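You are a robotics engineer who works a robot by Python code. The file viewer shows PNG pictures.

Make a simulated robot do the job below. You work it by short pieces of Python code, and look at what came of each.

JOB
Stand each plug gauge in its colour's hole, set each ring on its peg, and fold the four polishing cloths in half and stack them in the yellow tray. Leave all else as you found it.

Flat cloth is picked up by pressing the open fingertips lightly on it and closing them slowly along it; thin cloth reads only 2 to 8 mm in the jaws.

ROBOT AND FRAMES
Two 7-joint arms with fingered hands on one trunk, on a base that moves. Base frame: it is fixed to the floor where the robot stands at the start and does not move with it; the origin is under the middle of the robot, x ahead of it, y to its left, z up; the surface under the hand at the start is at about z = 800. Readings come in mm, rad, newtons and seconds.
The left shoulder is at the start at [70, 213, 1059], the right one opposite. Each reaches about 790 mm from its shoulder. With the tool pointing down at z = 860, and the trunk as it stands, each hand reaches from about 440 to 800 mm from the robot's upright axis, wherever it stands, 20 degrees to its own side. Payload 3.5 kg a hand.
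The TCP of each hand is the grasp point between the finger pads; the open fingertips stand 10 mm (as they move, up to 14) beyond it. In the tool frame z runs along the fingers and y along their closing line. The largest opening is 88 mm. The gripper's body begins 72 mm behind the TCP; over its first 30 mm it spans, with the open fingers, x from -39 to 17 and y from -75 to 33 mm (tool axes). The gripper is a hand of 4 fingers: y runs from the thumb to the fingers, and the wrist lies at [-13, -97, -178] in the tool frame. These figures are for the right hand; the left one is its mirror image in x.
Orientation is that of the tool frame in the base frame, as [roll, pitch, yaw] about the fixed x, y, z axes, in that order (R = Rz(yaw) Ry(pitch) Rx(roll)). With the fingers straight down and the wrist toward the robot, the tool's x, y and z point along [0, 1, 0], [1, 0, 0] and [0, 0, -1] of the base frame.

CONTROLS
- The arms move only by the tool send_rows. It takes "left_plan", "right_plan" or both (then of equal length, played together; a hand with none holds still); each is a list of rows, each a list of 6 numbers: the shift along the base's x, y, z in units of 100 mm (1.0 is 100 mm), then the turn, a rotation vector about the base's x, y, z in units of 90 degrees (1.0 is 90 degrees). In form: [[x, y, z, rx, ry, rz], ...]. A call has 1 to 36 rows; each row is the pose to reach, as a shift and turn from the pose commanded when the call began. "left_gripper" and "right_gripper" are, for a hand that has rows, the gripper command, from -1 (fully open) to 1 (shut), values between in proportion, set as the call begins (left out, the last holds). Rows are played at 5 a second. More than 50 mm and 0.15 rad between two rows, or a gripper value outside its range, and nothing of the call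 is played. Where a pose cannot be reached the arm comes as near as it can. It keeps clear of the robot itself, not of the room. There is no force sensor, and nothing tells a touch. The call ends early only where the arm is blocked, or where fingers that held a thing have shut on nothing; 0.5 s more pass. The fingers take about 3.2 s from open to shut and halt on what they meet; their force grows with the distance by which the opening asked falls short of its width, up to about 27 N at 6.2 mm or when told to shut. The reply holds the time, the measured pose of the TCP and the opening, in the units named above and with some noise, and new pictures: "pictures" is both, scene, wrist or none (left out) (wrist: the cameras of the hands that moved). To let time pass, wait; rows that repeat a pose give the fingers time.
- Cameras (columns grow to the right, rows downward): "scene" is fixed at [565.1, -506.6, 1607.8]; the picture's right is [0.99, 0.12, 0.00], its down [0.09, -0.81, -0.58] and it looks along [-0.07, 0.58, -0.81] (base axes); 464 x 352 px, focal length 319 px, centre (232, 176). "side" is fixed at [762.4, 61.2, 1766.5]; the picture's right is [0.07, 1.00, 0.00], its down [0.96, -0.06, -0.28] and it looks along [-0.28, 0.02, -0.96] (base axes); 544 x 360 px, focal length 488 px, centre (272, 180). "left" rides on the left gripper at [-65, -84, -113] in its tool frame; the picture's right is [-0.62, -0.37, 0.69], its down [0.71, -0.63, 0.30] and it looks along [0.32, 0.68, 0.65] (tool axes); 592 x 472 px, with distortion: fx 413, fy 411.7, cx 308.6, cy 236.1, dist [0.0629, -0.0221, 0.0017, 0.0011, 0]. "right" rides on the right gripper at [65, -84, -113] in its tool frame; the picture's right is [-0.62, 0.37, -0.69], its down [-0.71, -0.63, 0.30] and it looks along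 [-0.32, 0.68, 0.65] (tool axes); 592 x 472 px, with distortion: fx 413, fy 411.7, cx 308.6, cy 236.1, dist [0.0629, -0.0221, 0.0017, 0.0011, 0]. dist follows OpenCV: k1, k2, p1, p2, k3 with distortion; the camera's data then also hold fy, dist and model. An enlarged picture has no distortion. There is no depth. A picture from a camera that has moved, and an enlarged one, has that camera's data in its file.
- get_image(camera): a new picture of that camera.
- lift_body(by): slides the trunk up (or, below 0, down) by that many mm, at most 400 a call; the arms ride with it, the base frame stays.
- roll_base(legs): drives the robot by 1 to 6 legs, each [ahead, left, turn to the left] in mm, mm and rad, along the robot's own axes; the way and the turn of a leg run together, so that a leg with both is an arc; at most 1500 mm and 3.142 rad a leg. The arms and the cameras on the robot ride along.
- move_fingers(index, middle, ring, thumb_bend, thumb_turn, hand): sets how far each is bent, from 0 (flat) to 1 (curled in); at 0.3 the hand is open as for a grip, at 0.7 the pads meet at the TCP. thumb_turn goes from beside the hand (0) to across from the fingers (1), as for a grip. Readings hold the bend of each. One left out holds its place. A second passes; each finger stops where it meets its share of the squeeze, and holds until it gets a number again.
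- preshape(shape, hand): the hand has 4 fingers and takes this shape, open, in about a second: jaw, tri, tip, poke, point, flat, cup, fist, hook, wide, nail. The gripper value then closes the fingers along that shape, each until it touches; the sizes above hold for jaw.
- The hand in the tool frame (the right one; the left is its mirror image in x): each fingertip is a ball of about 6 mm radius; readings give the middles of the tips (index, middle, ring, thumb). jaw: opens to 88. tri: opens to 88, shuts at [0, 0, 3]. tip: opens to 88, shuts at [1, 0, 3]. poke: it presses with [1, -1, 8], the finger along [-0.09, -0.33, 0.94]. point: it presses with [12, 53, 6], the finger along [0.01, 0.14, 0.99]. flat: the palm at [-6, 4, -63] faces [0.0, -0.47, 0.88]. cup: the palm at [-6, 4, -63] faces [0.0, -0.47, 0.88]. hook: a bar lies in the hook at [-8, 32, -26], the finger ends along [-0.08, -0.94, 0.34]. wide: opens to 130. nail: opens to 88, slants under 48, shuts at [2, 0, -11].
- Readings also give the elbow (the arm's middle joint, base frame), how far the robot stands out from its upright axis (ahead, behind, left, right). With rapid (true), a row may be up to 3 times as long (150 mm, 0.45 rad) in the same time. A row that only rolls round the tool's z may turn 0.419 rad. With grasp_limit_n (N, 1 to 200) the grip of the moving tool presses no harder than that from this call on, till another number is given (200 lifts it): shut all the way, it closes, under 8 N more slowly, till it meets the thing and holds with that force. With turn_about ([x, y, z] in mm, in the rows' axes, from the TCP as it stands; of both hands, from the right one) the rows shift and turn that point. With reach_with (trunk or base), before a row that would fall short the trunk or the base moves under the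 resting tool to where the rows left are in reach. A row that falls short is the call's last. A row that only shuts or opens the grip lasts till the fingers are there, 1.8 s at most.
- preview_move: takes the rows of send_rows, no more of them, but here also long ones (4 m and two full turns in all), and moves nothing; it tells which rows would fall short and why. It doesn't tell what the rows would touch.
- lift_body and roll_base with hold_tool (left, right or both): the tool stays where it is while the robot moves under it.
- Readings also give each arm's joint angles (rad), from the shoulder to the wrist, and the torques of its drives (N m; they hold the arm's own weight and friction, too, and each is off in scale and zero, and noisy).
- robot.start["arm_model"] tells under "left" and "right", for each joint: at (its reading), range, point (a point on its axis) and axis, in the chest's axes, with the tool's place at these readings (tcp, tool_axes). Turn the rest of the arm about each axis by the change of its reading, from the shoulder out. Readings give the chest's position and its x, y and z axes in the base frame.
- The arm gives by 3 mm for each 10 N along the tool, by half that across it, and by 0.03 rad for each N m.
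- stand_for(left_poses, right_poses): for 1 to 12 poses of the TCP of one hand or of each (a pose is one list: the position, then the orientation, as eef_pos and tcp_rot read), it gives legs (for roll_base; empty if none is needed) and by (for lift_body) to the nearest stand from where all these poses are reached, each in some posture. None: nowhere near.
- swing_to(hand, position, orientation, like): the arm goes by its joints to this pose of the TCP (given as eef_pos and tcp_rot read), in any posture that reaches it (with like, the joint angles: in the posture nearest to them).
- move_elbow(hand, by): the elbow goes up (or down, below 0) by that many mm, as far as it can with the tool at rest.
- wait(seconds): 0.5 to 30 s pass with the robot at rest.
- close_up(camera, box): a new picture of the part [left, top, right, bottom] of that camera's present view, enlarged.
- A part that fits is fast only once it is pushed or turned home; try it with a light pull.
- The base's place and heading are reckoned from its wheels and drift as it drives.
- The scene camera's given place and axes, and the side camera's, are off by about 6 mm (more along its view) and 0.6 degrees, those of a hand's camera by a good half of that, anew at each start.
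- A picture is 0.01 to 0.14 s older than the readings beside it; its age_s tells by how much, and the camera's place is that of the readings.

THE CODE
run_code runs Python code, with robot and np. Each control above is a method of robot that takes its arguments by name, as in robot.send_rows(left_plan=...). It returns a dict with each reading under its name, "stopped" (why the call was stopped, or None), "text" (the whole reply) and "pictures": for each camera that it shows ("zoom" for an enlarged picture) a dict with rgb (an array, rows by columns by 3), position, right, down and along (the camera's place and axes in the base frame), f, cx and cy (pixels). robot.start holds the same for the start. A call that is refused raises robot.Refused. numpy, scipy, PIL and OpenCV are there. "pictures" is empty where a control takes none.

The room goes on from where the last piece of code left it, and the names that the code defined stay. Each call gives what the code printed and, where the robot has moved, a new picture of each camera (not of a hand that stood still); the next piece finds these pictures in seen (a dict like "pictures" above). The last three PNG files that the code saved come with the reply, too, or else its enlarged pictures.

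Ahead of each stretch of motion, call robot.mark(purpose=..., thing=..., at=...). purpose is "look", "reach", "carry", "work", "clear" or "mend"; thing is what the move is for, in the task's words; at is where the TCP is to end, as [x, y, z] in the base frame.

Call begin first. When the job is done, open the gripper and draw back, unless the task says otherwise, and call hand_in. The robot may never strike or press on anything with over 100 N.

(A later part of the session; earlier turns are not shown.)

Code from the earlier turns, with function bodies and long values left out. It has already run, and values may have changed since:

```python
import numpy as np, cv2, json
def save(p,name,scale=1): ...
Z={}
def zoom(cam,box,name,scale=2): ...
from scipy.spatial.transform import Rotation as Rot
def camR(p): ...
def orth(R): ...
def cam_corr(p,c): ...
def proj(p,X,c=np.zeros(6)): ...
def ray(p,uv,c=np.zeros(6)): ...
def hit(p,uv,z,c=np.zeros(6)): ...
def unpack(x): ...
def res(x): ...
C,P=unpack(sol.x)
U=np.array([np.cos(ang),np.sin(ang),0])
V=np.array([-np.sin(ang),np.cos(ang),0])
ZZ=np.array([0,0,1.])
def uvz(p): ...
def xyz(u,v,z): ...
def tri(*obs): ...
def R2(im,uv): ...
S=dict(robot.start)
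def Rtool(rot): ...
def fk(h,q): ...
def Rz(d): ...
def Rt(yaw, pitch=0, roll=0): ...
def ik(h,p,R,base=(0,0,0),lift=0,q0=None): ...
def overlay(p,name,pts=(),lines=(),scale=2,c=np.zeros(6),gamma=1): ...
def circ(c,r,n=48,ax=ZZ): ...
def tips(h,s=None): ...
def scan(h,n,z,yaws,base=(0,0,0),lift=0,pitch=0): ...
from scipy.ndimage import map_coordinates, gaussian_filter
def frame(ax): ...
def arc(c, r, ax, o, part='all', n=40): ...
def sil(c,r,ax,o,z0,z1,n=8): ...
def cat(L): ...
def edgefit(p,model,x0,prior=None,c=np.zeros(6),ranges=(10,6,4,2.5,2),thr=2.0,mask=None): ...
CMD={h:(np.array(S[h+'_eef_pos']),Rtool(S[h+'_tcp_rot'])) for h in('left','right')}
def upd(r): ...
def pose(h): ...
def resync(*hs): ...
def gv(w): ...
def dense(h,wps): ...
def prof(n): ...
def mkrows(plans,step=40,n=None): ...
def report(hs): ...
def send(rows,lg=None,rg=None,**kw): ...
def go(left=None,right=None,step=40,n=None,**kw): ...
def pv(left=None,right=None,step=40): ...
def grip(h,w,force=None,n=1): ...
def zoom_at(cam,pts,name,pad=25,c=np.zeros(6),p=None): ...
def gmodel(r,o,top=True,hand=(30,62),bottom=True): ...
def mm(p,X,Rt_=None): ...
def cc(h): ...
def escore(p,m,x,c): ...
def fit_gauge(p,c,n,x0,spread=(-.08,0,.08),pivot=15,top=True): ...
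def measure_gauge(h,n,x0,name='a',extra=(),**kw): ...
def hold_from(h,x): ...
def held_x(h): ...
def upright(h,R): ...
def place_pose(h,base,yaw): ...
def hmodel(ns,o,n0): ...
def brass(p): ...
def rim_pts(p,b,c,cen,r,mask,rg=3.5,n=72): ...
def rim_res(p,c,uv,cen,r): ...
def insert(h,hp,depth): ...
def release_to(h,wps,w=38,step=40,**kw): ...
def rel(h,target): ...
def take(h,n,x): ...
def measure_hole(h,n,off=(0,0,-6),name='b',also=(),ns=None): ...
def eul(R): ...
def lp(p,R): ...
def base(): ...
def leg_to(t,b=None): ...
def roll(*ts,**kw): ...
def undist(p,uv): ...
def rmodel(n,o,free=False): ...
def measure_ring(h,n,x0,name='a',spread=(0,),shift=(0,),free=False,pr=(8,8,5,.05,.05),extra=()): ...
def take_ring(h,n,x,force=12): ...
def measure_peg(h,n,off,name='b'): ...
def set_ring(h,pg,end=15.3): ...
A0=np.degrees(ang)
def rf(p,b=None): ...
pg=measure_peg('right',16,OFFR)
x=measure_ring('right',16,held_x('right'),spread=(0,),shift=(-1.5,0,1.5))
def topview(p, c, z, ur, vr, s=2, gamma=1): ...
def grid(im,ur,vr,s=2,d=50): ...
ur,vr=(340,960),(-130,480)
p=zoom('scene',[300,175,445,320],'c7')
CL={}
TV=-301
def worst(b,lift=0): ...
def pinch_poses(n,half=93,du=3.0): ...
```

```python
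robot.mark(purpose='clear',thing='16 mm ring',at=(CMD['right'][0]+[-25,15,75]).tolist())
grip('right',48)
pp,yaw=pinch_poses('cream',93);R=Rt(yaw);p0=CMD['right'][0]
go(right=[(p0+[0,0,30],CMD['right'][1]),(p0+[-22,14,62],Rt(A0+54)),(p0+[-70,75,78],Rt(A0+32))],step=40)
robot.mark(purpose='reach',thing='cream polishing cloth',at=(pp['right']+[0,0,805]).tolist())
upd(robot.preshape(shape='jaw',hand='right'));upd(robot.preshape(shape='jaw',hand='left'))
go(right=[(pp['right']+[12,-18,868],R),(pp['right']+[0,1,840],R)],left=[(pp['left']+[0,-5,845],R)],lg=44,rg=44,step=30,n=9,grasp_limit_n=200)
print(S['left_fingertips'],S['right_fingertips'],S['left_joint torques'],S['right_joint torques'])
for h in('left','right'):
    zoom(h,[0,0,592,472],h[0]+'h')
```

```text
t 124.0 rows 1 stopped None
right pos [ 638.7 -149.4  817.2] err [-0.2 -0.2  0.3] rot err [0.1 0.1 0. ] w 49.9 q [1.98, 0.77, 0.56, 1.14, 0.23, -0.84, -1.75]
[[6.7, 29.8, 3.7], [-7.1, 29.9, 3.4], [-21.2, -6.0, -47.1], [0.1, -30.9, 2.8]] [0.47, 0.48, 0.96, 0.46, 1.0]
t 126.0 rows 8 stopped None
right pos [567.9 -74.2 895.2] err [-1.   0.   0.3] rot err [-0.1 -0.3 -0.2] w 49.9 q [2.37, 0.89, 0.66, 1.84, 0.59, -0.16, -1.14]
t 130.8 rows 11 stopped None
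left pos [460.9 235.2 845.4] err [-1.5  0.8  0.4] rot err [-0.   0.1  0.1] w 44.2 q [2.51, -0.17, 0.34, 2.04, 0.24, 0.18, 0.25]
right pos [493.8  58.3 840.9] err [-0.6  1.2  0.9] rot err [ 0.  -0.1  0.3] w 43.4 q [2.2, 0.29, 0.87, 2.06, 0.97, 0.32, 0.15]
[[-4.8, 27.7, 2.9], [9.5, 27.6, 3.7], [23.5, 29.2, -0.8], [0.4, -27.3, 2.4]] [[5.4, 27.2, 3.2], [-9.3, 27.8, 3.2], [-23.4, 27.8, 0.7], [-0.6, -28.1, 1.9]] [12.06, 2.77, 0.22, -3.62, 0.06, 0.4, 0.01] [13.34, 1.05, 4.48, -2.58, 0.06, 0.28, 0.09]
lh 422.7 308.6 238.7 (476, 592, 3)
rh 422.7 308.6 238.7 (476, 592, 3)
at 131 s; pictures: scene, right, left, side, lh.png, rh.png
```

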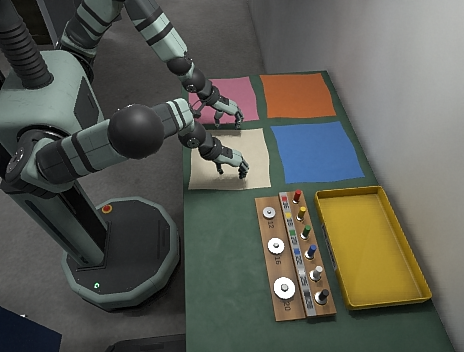

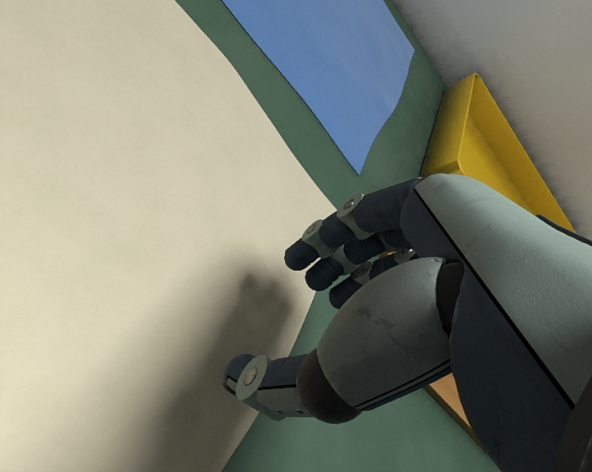

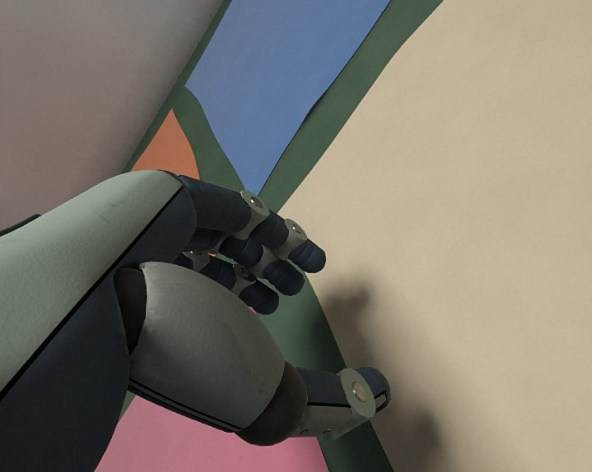

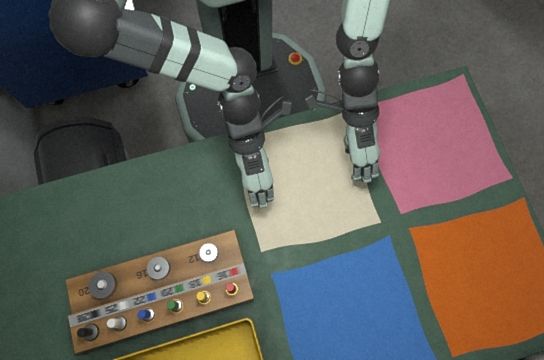

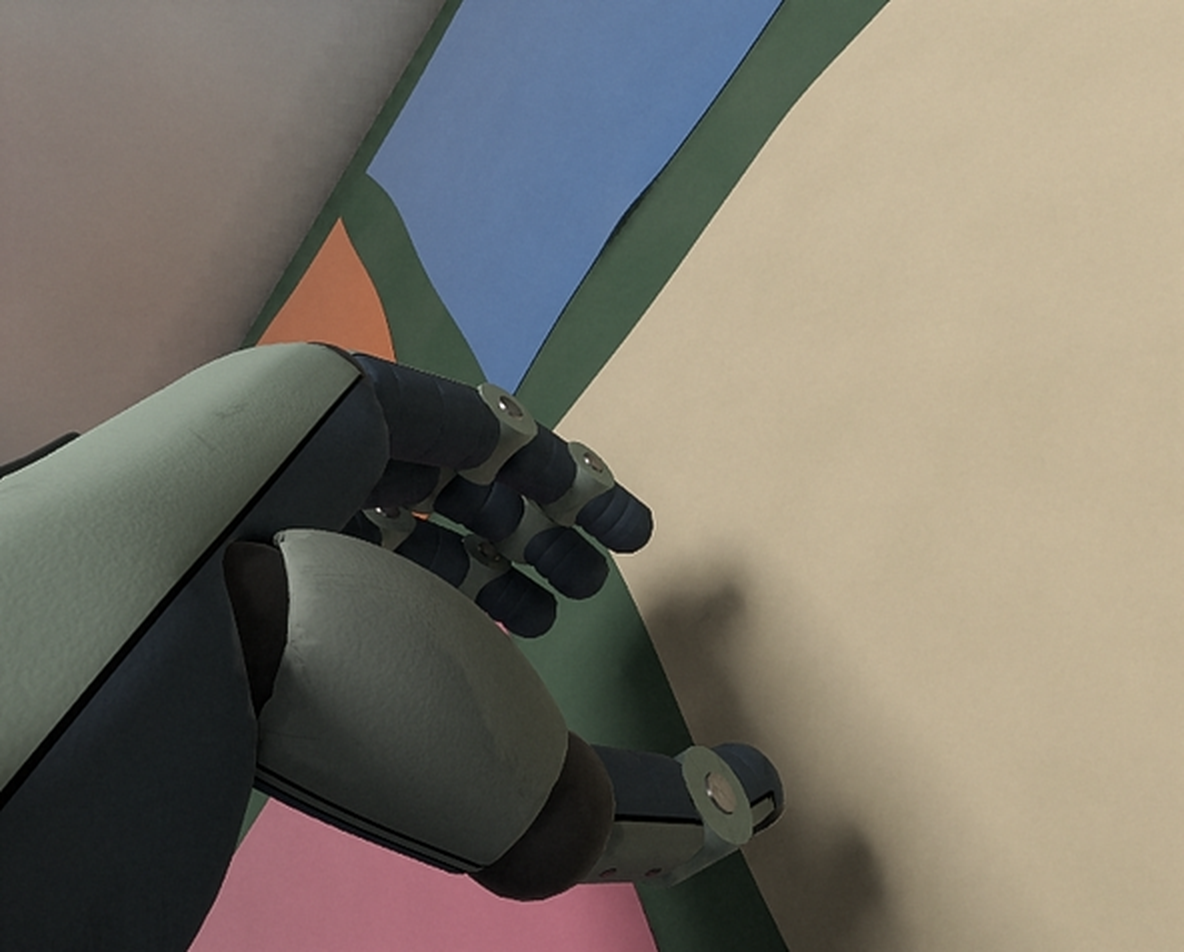

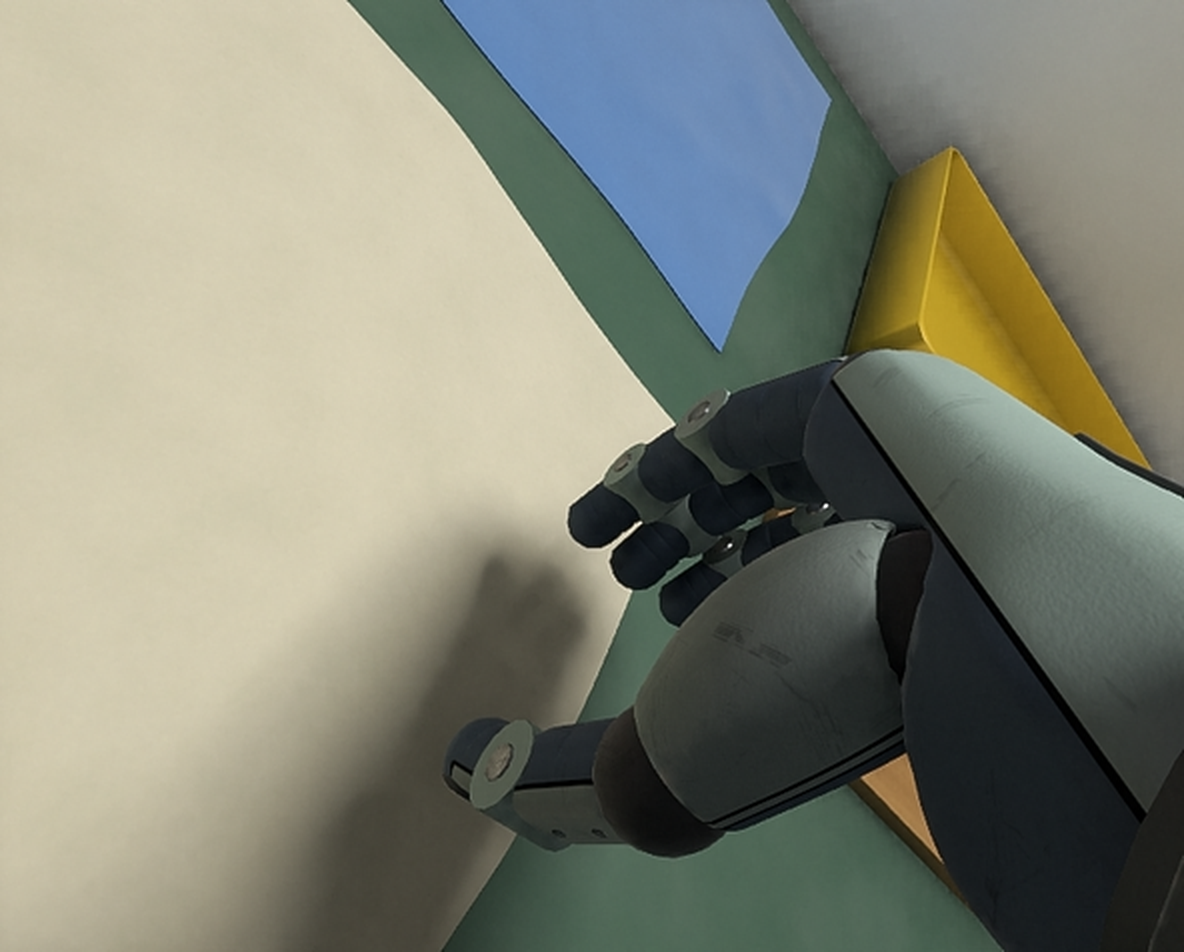

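```python
OUT={}
def outline(n,p,c,z=800.8):
    im=np.stack([gaussian_filter(np.asarray(p['rgb'],float)[...,k],0.5) for k in range(3)],-1);k=CL[n];E={}
    ctr=np.mean([k[a] for a in k],0)
    for a,b in(('nl','nr'),('fl','fr'),('nl','fl'),('nr','fr')):
        A=xyz(*k[a][:2],z);B=xyz(*k[b][:2],z);t=(B-A)/np.linalg.norm(B-A);nr=np.cross(t,ZZ);nr*=np.sign(nr@((A+B)/2-xyz(*ctr[:2],z)));pts=[]
        for f in np.linspace(0.03,0.97,40):
            s=np.arange(-12,12.01,0.2);X=A+(B-A)*f+np.outer(s,nr);uv=proj(p,X,c)-0.5
            v=np.stack([map_coordinates(im[...,ch],[uv[:,1],uv[:,0]],order=1) for ch in range(3)],-1)
            g=np.linalg.norm(v[6:]-v[:-6],axis=1);i=np.argmax(g);w=np.clip(g-0.6*g[i],0,None)*(abs(np.arange(len(g))-i)<12);pts.append((s[3:-3]@w)/w.sum())
        d=np.array(pts);E[a+b]=A+np.outer(np.linspace(0.03,0.97,40),B-A)+np.outer(gaussian_filter(d,0.8,mode='nearest'),nr)
    return E
for n in('cream','blue','orange'): OUT[n]=outline(n,Z['c6'],C['scene'])
OUT['pink']=outline('pink',Z['s5'],C['side'])
def handmask(h):
    poly=np.array([(592,472),(592,190),(480,165),(410,165),(330,190),(275,245),(300,300),(320,315),(300,345),(235,345),(215,385),(250,425),(280,432),(350,435),(440,390),(470,472)],float)
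    if h=='left': poly[:,0]=612-poly[:,0];poly[:,1]+=np.where(poly[:,1]>340,20,0);poly[poly[:,0]<25,0]=-5
    return poly.astype(np.float32)
def locate(h,ns,off0,name=None,zp=3):
    # returns told-minus-true offset of the world as this hand sees it
    p=robot.close_up(camera=h,box=[0,0,592,472])['pictures']['zoom'];c=cc(h);pos=pose(h)[0]
    X0=np.vstack([e for n in ns for e in OUT[n].values()]);T0=np.vstack([np.gradient(e,axis=0) for n in ns for e in OUT[n].values()])
    o,Rc=cam_corr(p,c);q=(X0+off0-o)@Rc;keep=(q[:,2]>50)&(np.abs(q[:,0]/q[:,2])<0.8)&(np.abs(q[:,1]/q[:,2])<0.65);X0=X0[keep];T0=T0[keep]/np.linalg.norm(T0[keep],axis=1)[:,None]
    def m(x):
        Rr=Rot.from_rotvec(x[3:]).as_matrix();return (X0+x[:3]-pos)@Rr.T+pos,T0
    poly=handmask(h);mask=lambda X,uv:np.array([cv2.pointPolygonTest(poly,(float(a),float(b)),False)<0 for a,b in uv])
    x,q=edgefit(p,m,np.r_[off0,0,0,0],prior=(6,6,zp,.004,.004,.008),c=c,ranges=(14,9,6,4,4),mask=mask,thr=6)
    print(h,'world offset',x[:3],'(u,v)',uvz(x[:3])[:2],'rot',np.degrees(x[3:]).round(2).tolist(),q)
    overlay(p,name or h[0]+'h',lines=[m(x)[0]],c=c);return x[:3]
OFF={'right':locate('right',['cream','blue'],np.array([-0.5,1,-5.5])),'left':locate('left',['cream','blue','pink','orange'],np.array([0,-6,-3.]))}
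for n in OUT:
    E={a:np.array([uvz(x) for x in e]) for a,e in OUT[n].items()}
    print(n,'mid u at L,R',[(E['nlnr'][i,0]+E['flfr'][i,0])/2 for i in(4,35)],'mean',(E['nlnr'][:,0].mean()+E['flfr'][:,0].mean())/2,'v edges',E['nlfl'][15:25,1].mean(),E['nrfr'][15:25,1].mean())
print({h:uvz(pp[h]) for h in pp})
```

```text
right world offset [-0.4  0.6 -4.9] (u,v) [-0.3  0.7] rot [-0.07, 0.12, 0.08] (102, 144, 0.25)
left world offset [-2.5 -3.1 -4.1] (u,v) [-3.1 -2.5] rot [-0.23, 0.36, -0.22] (142, 377, 0.23)
cream mid u at L,R [np.float64(503.75655099315395), np.float64(492.941753178702)] mean 500.4369820091313 v edges 160.39339927405632 -91.3824860377749
blue mid u at L,R [np.float64(786.1084614067802), np.float64(788.1619839025586)] mean 789.3478541333415 v edges 159.7559799477828 -91.42462367098449
orange mid u at L,R [np.float64(791.0527445718988), np.float64(783.2053605212664)] mean 789.1665204932433 v edges 444.50299695914265 191.69492306375224
pink mid u at L,R [np.float64(497.3450456569566), np.float64(499.44967400515065)] mean 497.7759201046839 v edges 444.3671353516244 191.92694532200372
{'left': array([504.2, 130.3,   0. ]), 'right': array([494.4, -55.5,   0. ])}
at 131 s; pictures: rh.png, lh.png
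```

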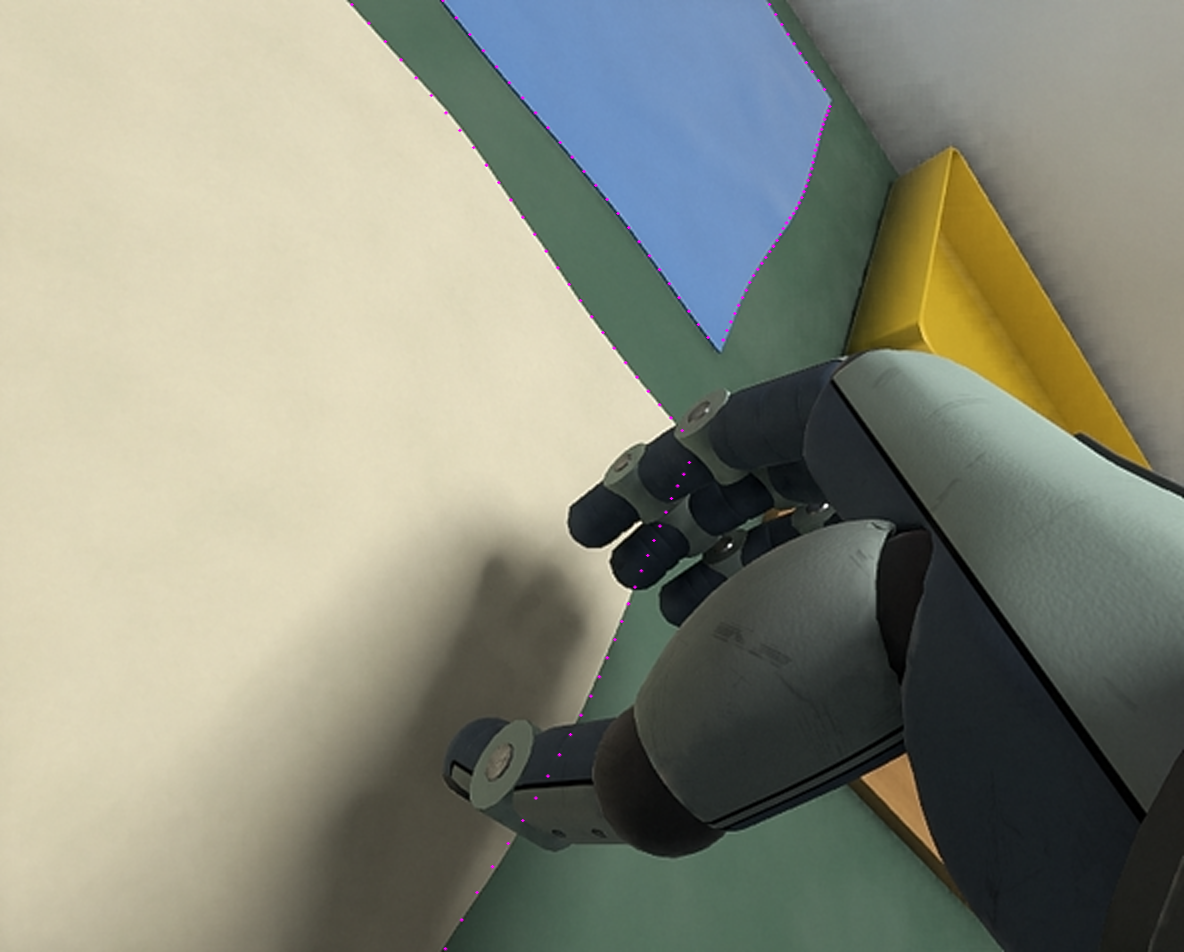

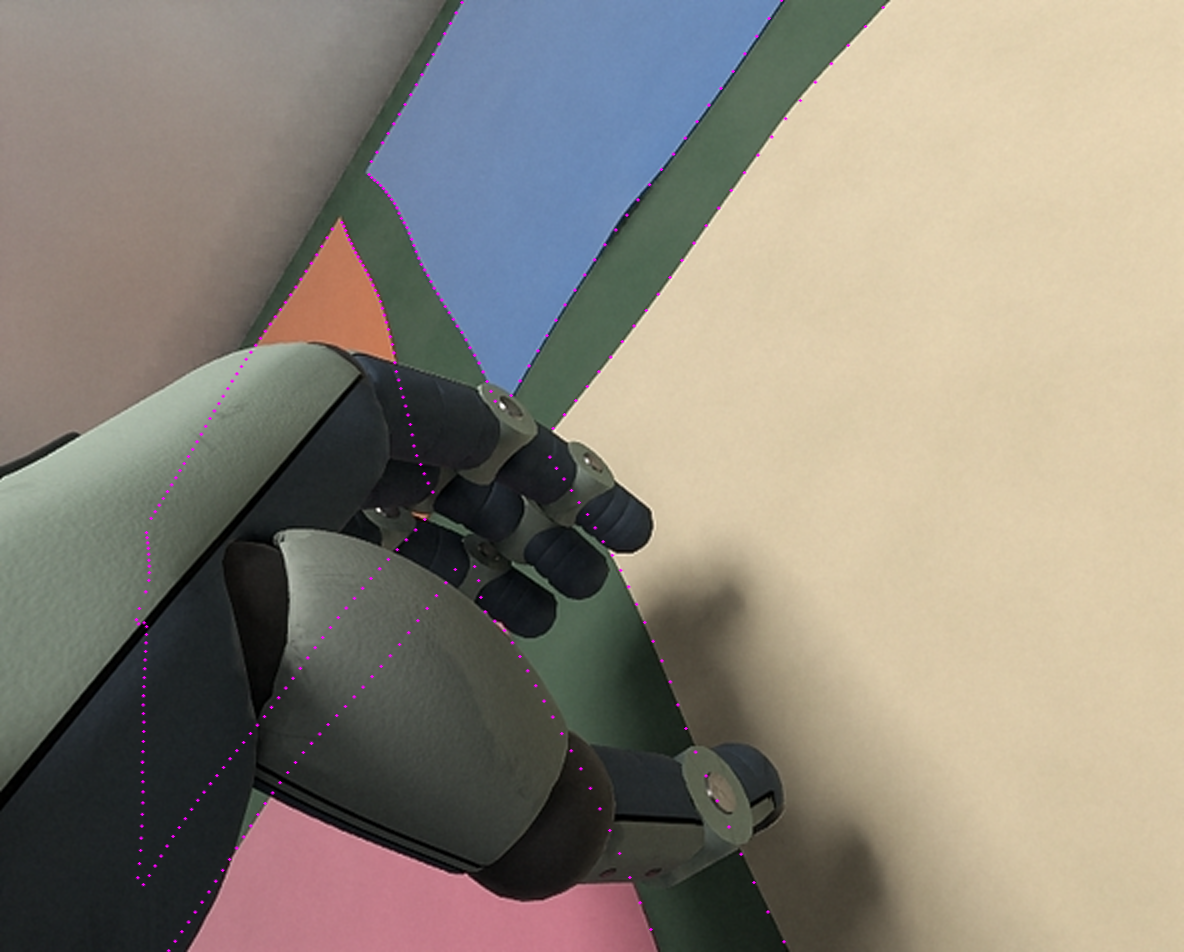

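```python
def mid_pts(n,half=93):
    E={a:np.array([uvz(x) for x in e]) for a,e in OUT[n].items()}
    vc=(E['nlfl'][15:25,1].mean()+E['nrfr'][15:25,1].mean())/2
    k=CL[n];L=(k['nl']+k['fl'])/2;Rr=(k['nr']+k['fr'])/2
    ul=np.mean(E['nlnr'][2:7,0]+E['flfr'][2:7,0])/2;ur=np.mean(E['nlnr'][33:38,0]+E['flfr'][33:38,0])/2
    return {'left':xyz(ul,vc+half,800),'right':xyz(ur,vc-half,800)}
MP=mid_pts('cream');ERR={}
T0={h:np.array(S[h+'_joint torques']) for h in OFF};E0={h:pose(h)[0]-CMD[h][0] for h in OFF}
tg={h:MP[h]+OFF[h]+ZZ*10-E0[h] for h in OFF}
go(left=[tg['left']+ZZ*16,tg['left']],right=[tg['right']+ZZ*16,tg['right']],step=12)
def press_report():
    for h in OFF: print(h,'rise',(pose(h)[0]-CMD[h][0]-E0[h]),'dtorque',np.array(S[h+'_joint torques'])-T0[h],S[h+'_fingertips'])
press_report()
def tipzoom(h,name=None,pad=60):
    p=zoom_at(h,tips(h),h[0]+'t',pad,c=cc(h));save((p['rgb']/255.)**0.7*255,(name or h[0]+'t')+'.png',2)
tipzoom('left');tipzoom('right')
```

```text
t 132.1 rows 6 stopped None
left pos [461.  233.2 807.7] err [-0.7  0.6  2.2] rot err [-0.2 -0.1  0.2] w 44.2 q [2.39, -0.2, 0.32, 2.02, 0.25, 0.27, 0.27]
right pos [493.6  53.2 807.1] err [-0.1  0.9  2.9] rot err [ 0.  -0.2  0.2] w 43.6 q [2.12, 0.28, 0.82, 2.05, 0.92, 0.42, 0.14]
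right rise [ 0.5 -0.3  2. ] dtorque [-2.4 -1.  -1.3  0.8 -0.  -0.2 -0. ] [[5.4, 27.2, 3.2], [-9.3, 27.8, 3.2], [-23.4, 27.8, 0.7], [-0.6, -28.1, 1.9]]
left rise [ 0.9 -0.3  1.8] dtorque [-1.8 -0.7 -0.1  1.1  0.1 -0.3 -0. ] [[-4.8, 27.7, 2.9], [9.5, 27.6, 3.7], [23.5, 29.2, -0.8], [0.4, -27.3, 2.4]]
at 132 s; pictures: scene, right, left, side, lt.png, rt.png
```

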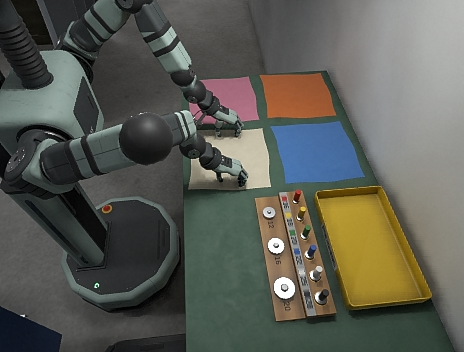

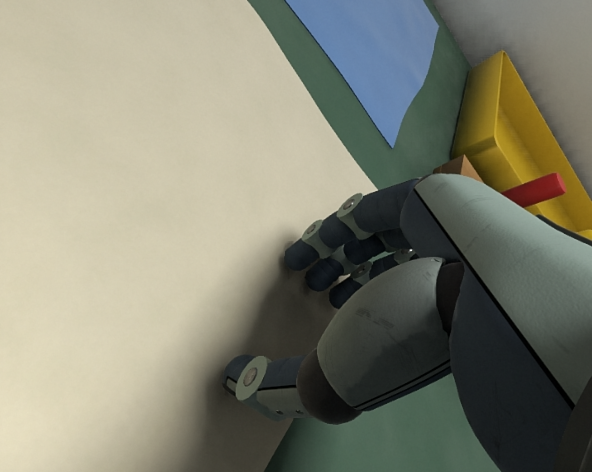

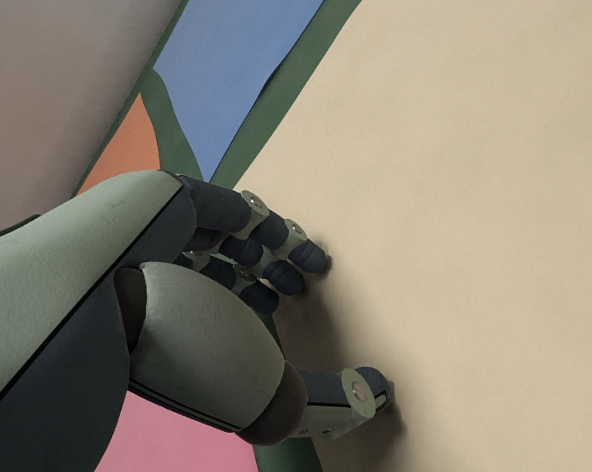

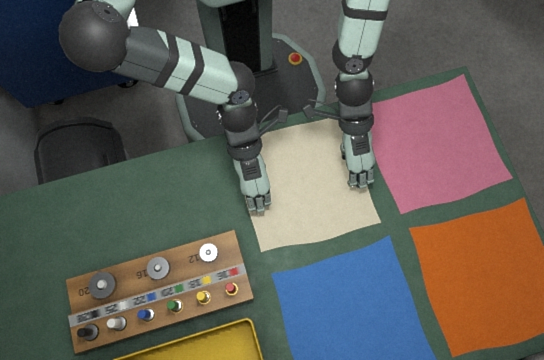

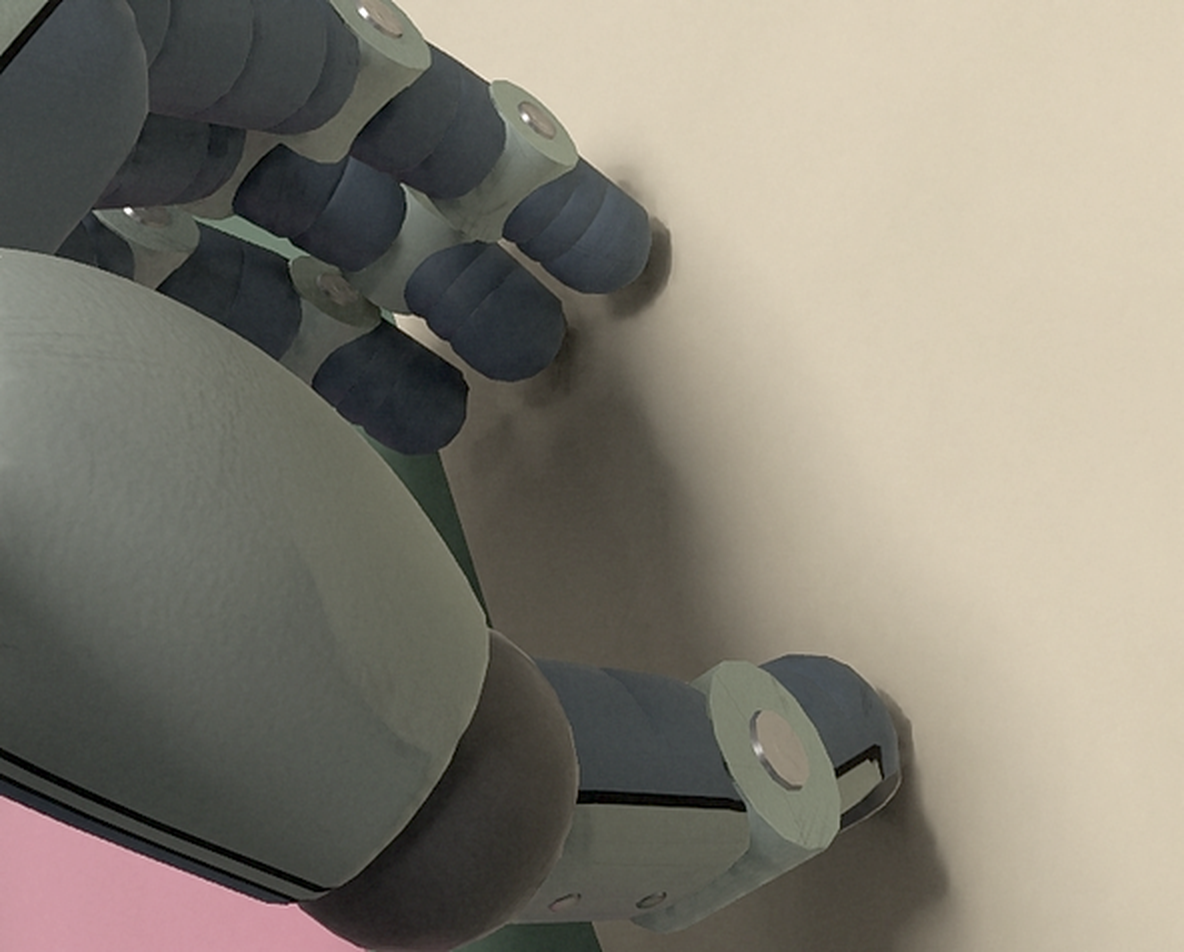

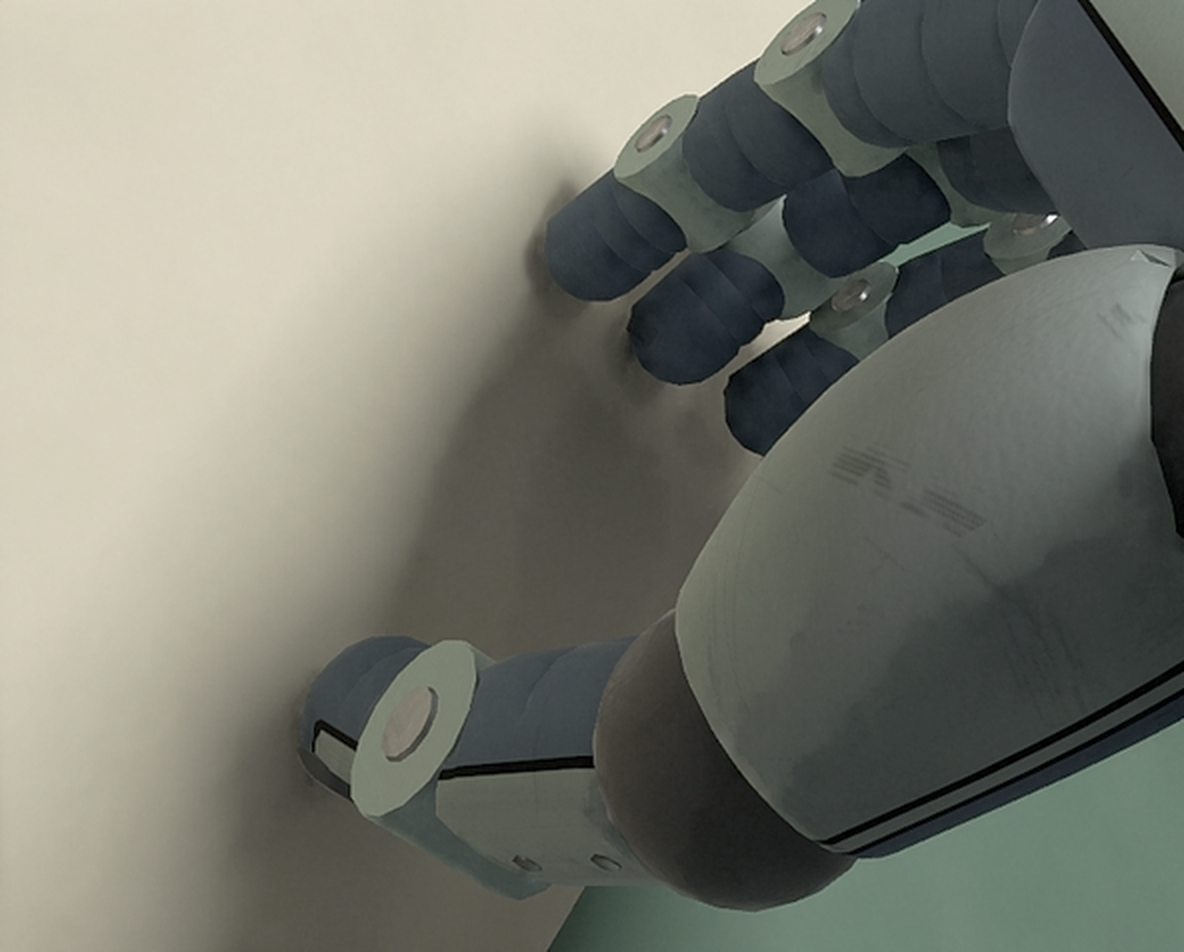

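```python
robot.mark(purpose='work',thing='cream polishing cloth',at=pose('right')[0].tolist())
send({'left':np.zeros((1,6)),'right':np.zeros((1,6))},lg=0,rg=0)
press_report()
tipzoom('left',pad=110);tipzoom('right',pad=110)
def top(cam,ur,vr,name,z=800.8,s=2.2,outl=None):
    p=zoom_at(cam,[xyz(u,v,z) for u in ur for v in vr],name,2,c=C[cam]);im=grid(topview(p,C[cam],z,ur,vr,s),ur,vr,s)
    if outl:
        for e in OUT[outl].values():
            for X in e:
                q=uvz(X);cv2.circle(im,(int((vr[1]-q[1])*s),int((ur[1]-q[0])*s)),1,(255,0,0),-1)
    save(im,name+'.png')
top('side',(340,660),(-130,210),'tv',outl='cream',s=2.6)
```

```text
t 135.7 rows 1 stopped stopped in row 1 (left hand): the held thing left the tool; the commanded pose is now the measured one
left pos [460.2 232.6 808.8] err [-1.5 -0.   3.3] rot err [-0.1 -0.1  0.2] w 0.0 q [2.39, -0.2, 0.32, 2.02, 0.25, 0.27, 0.27]
right pos [492.7  52.8 806.7] err [-1.   0.5  2.5] rot err [-0.1 -0.1  0.3] w 0.0 q [2.12, 0.28, 0.82, 2.05, 0.93, 0.41, 0.14]
right rise [-0.4 -0.7  1.6] dtorque [-1.3 -1.1 -0.1  0.5  0.  -0.2  0.1] [[4.6, -5.4, 0.9], [-9.9, 0.1, 2.8], [-23.0, -1.4, 0.4], [-2.4, -0.7, -1.2]]
left rise [ 0.1 -0.9  2.9] dtorque [-1.1  0.  -0.1  1.   0.1 -0.2 -0. ] [[-6.1, 2.4, 3.4], [8.7, -2.2, 3.8], [23.4, -2.3, 0.0], [-0.1, -5.7, 4.6]]
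at 136 s; pictures: scene, right, left, side, lt.png, rt.png, tv.png
```

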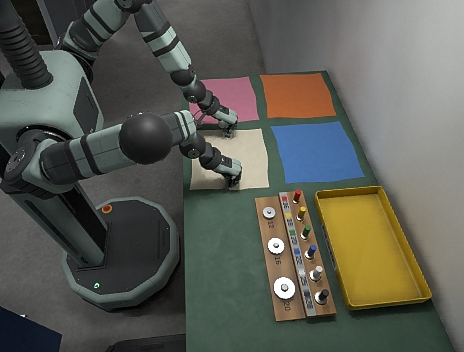

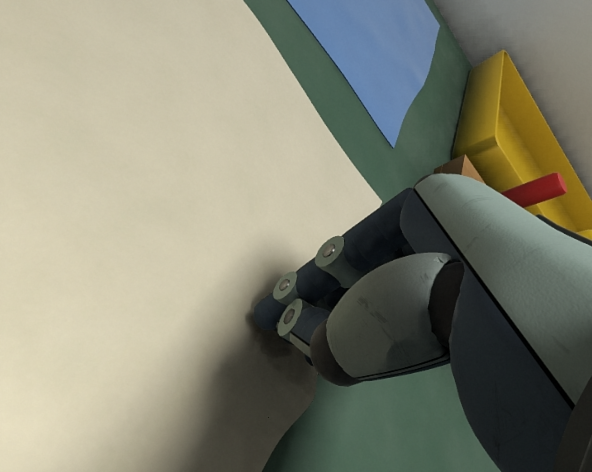

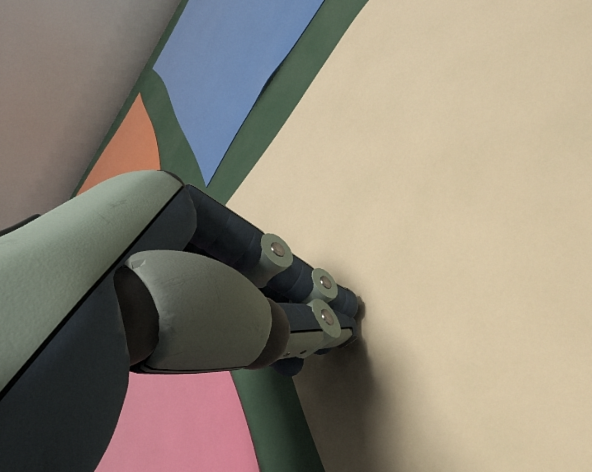

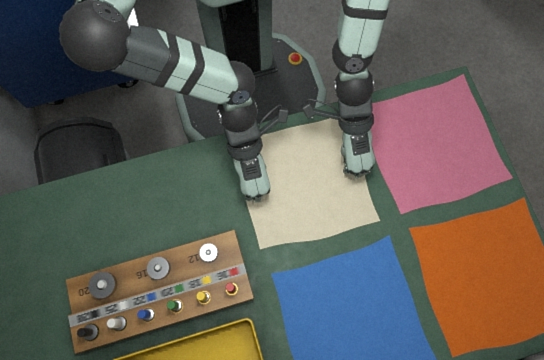

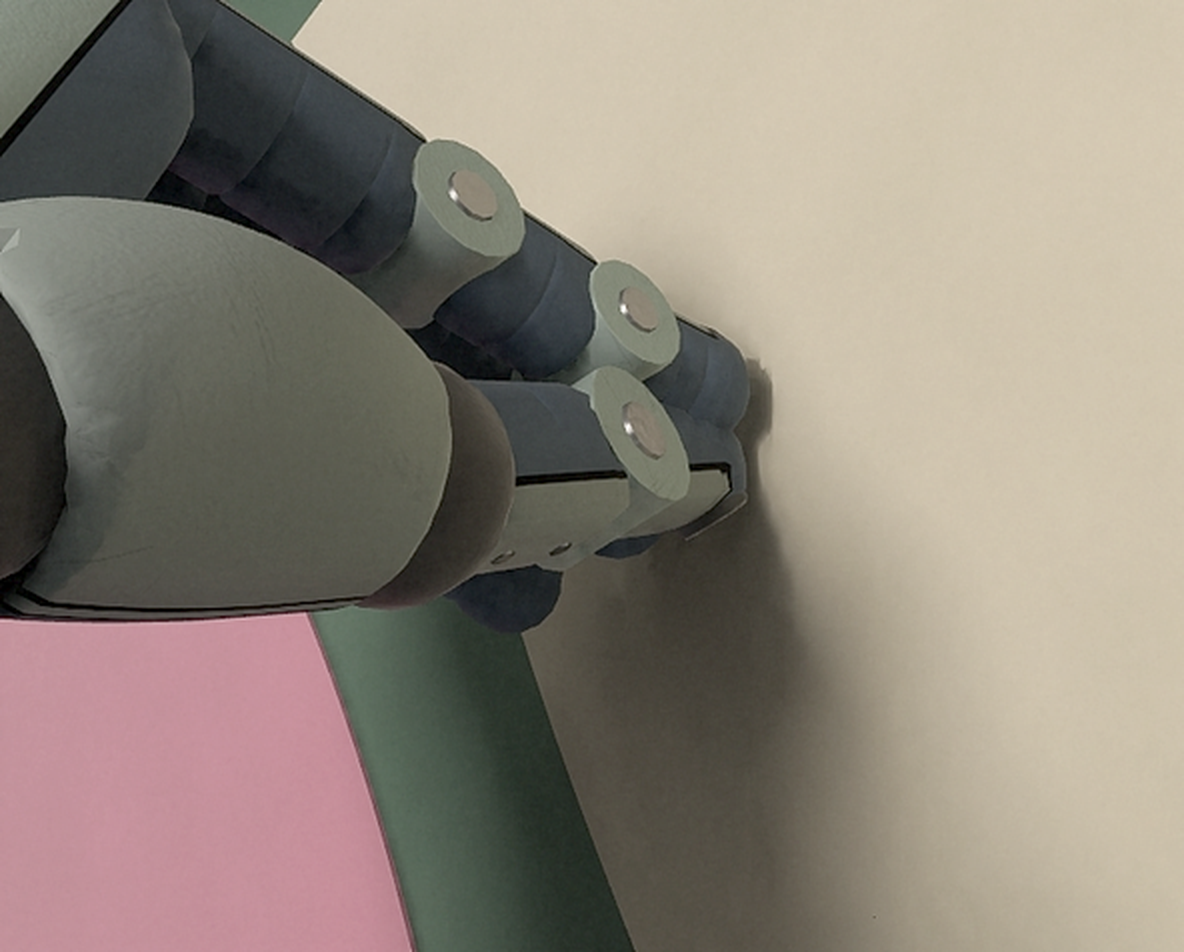

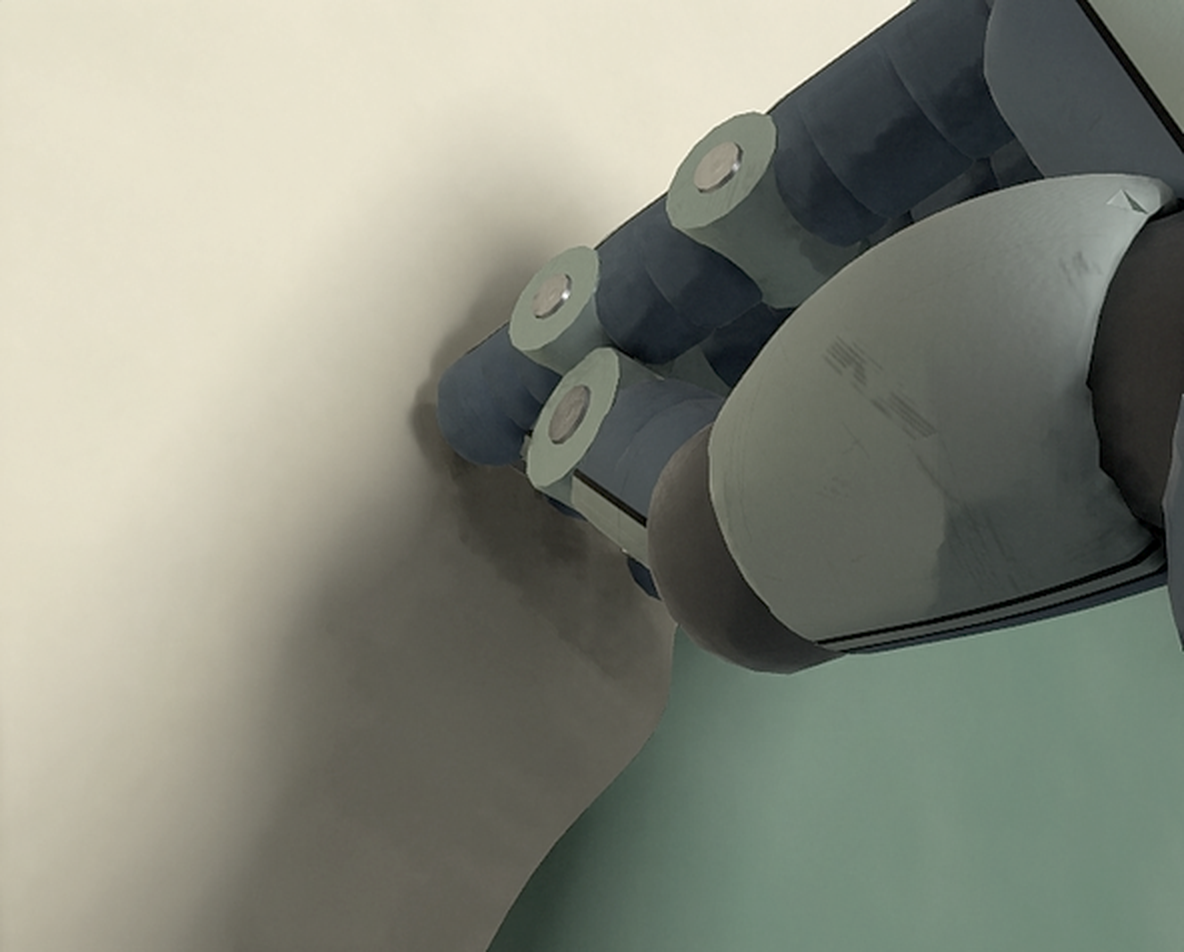

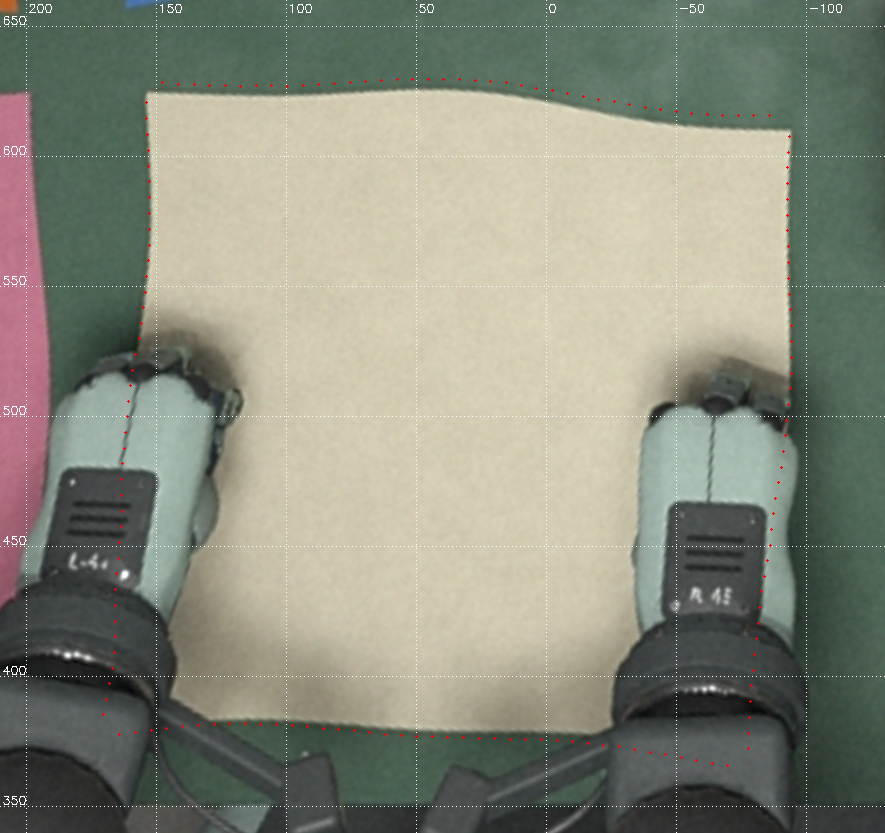

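```python
resync()
p=zoom_at('scene',[*tips('right')],'a',22,c=C['scene']);save((p['rgb']/255.)**0.7*255,'a.png',2)
p=zoom_at('scene',[*tips('left')],'b',22,c=C['scene']);save((p['rgb']/255.)**0.7*255,'b.png',2)
p=zoom('right',[200,250,400,472],'c');im=p['rgb'].astype(float);save((im/255.)**0.5*255,'c.png',2)
print(S['left_bend'],S['right_bend'])
```

```text
c 901.7 314.6 -30.3 (476, 592, 3)
[0.71, 0.72, 0.72, 0.7, 1.0] [0.73, 0.72, 0.72, 0.69, 1.0]
at 136 s; pictures: a.png, b.png, c.png
```

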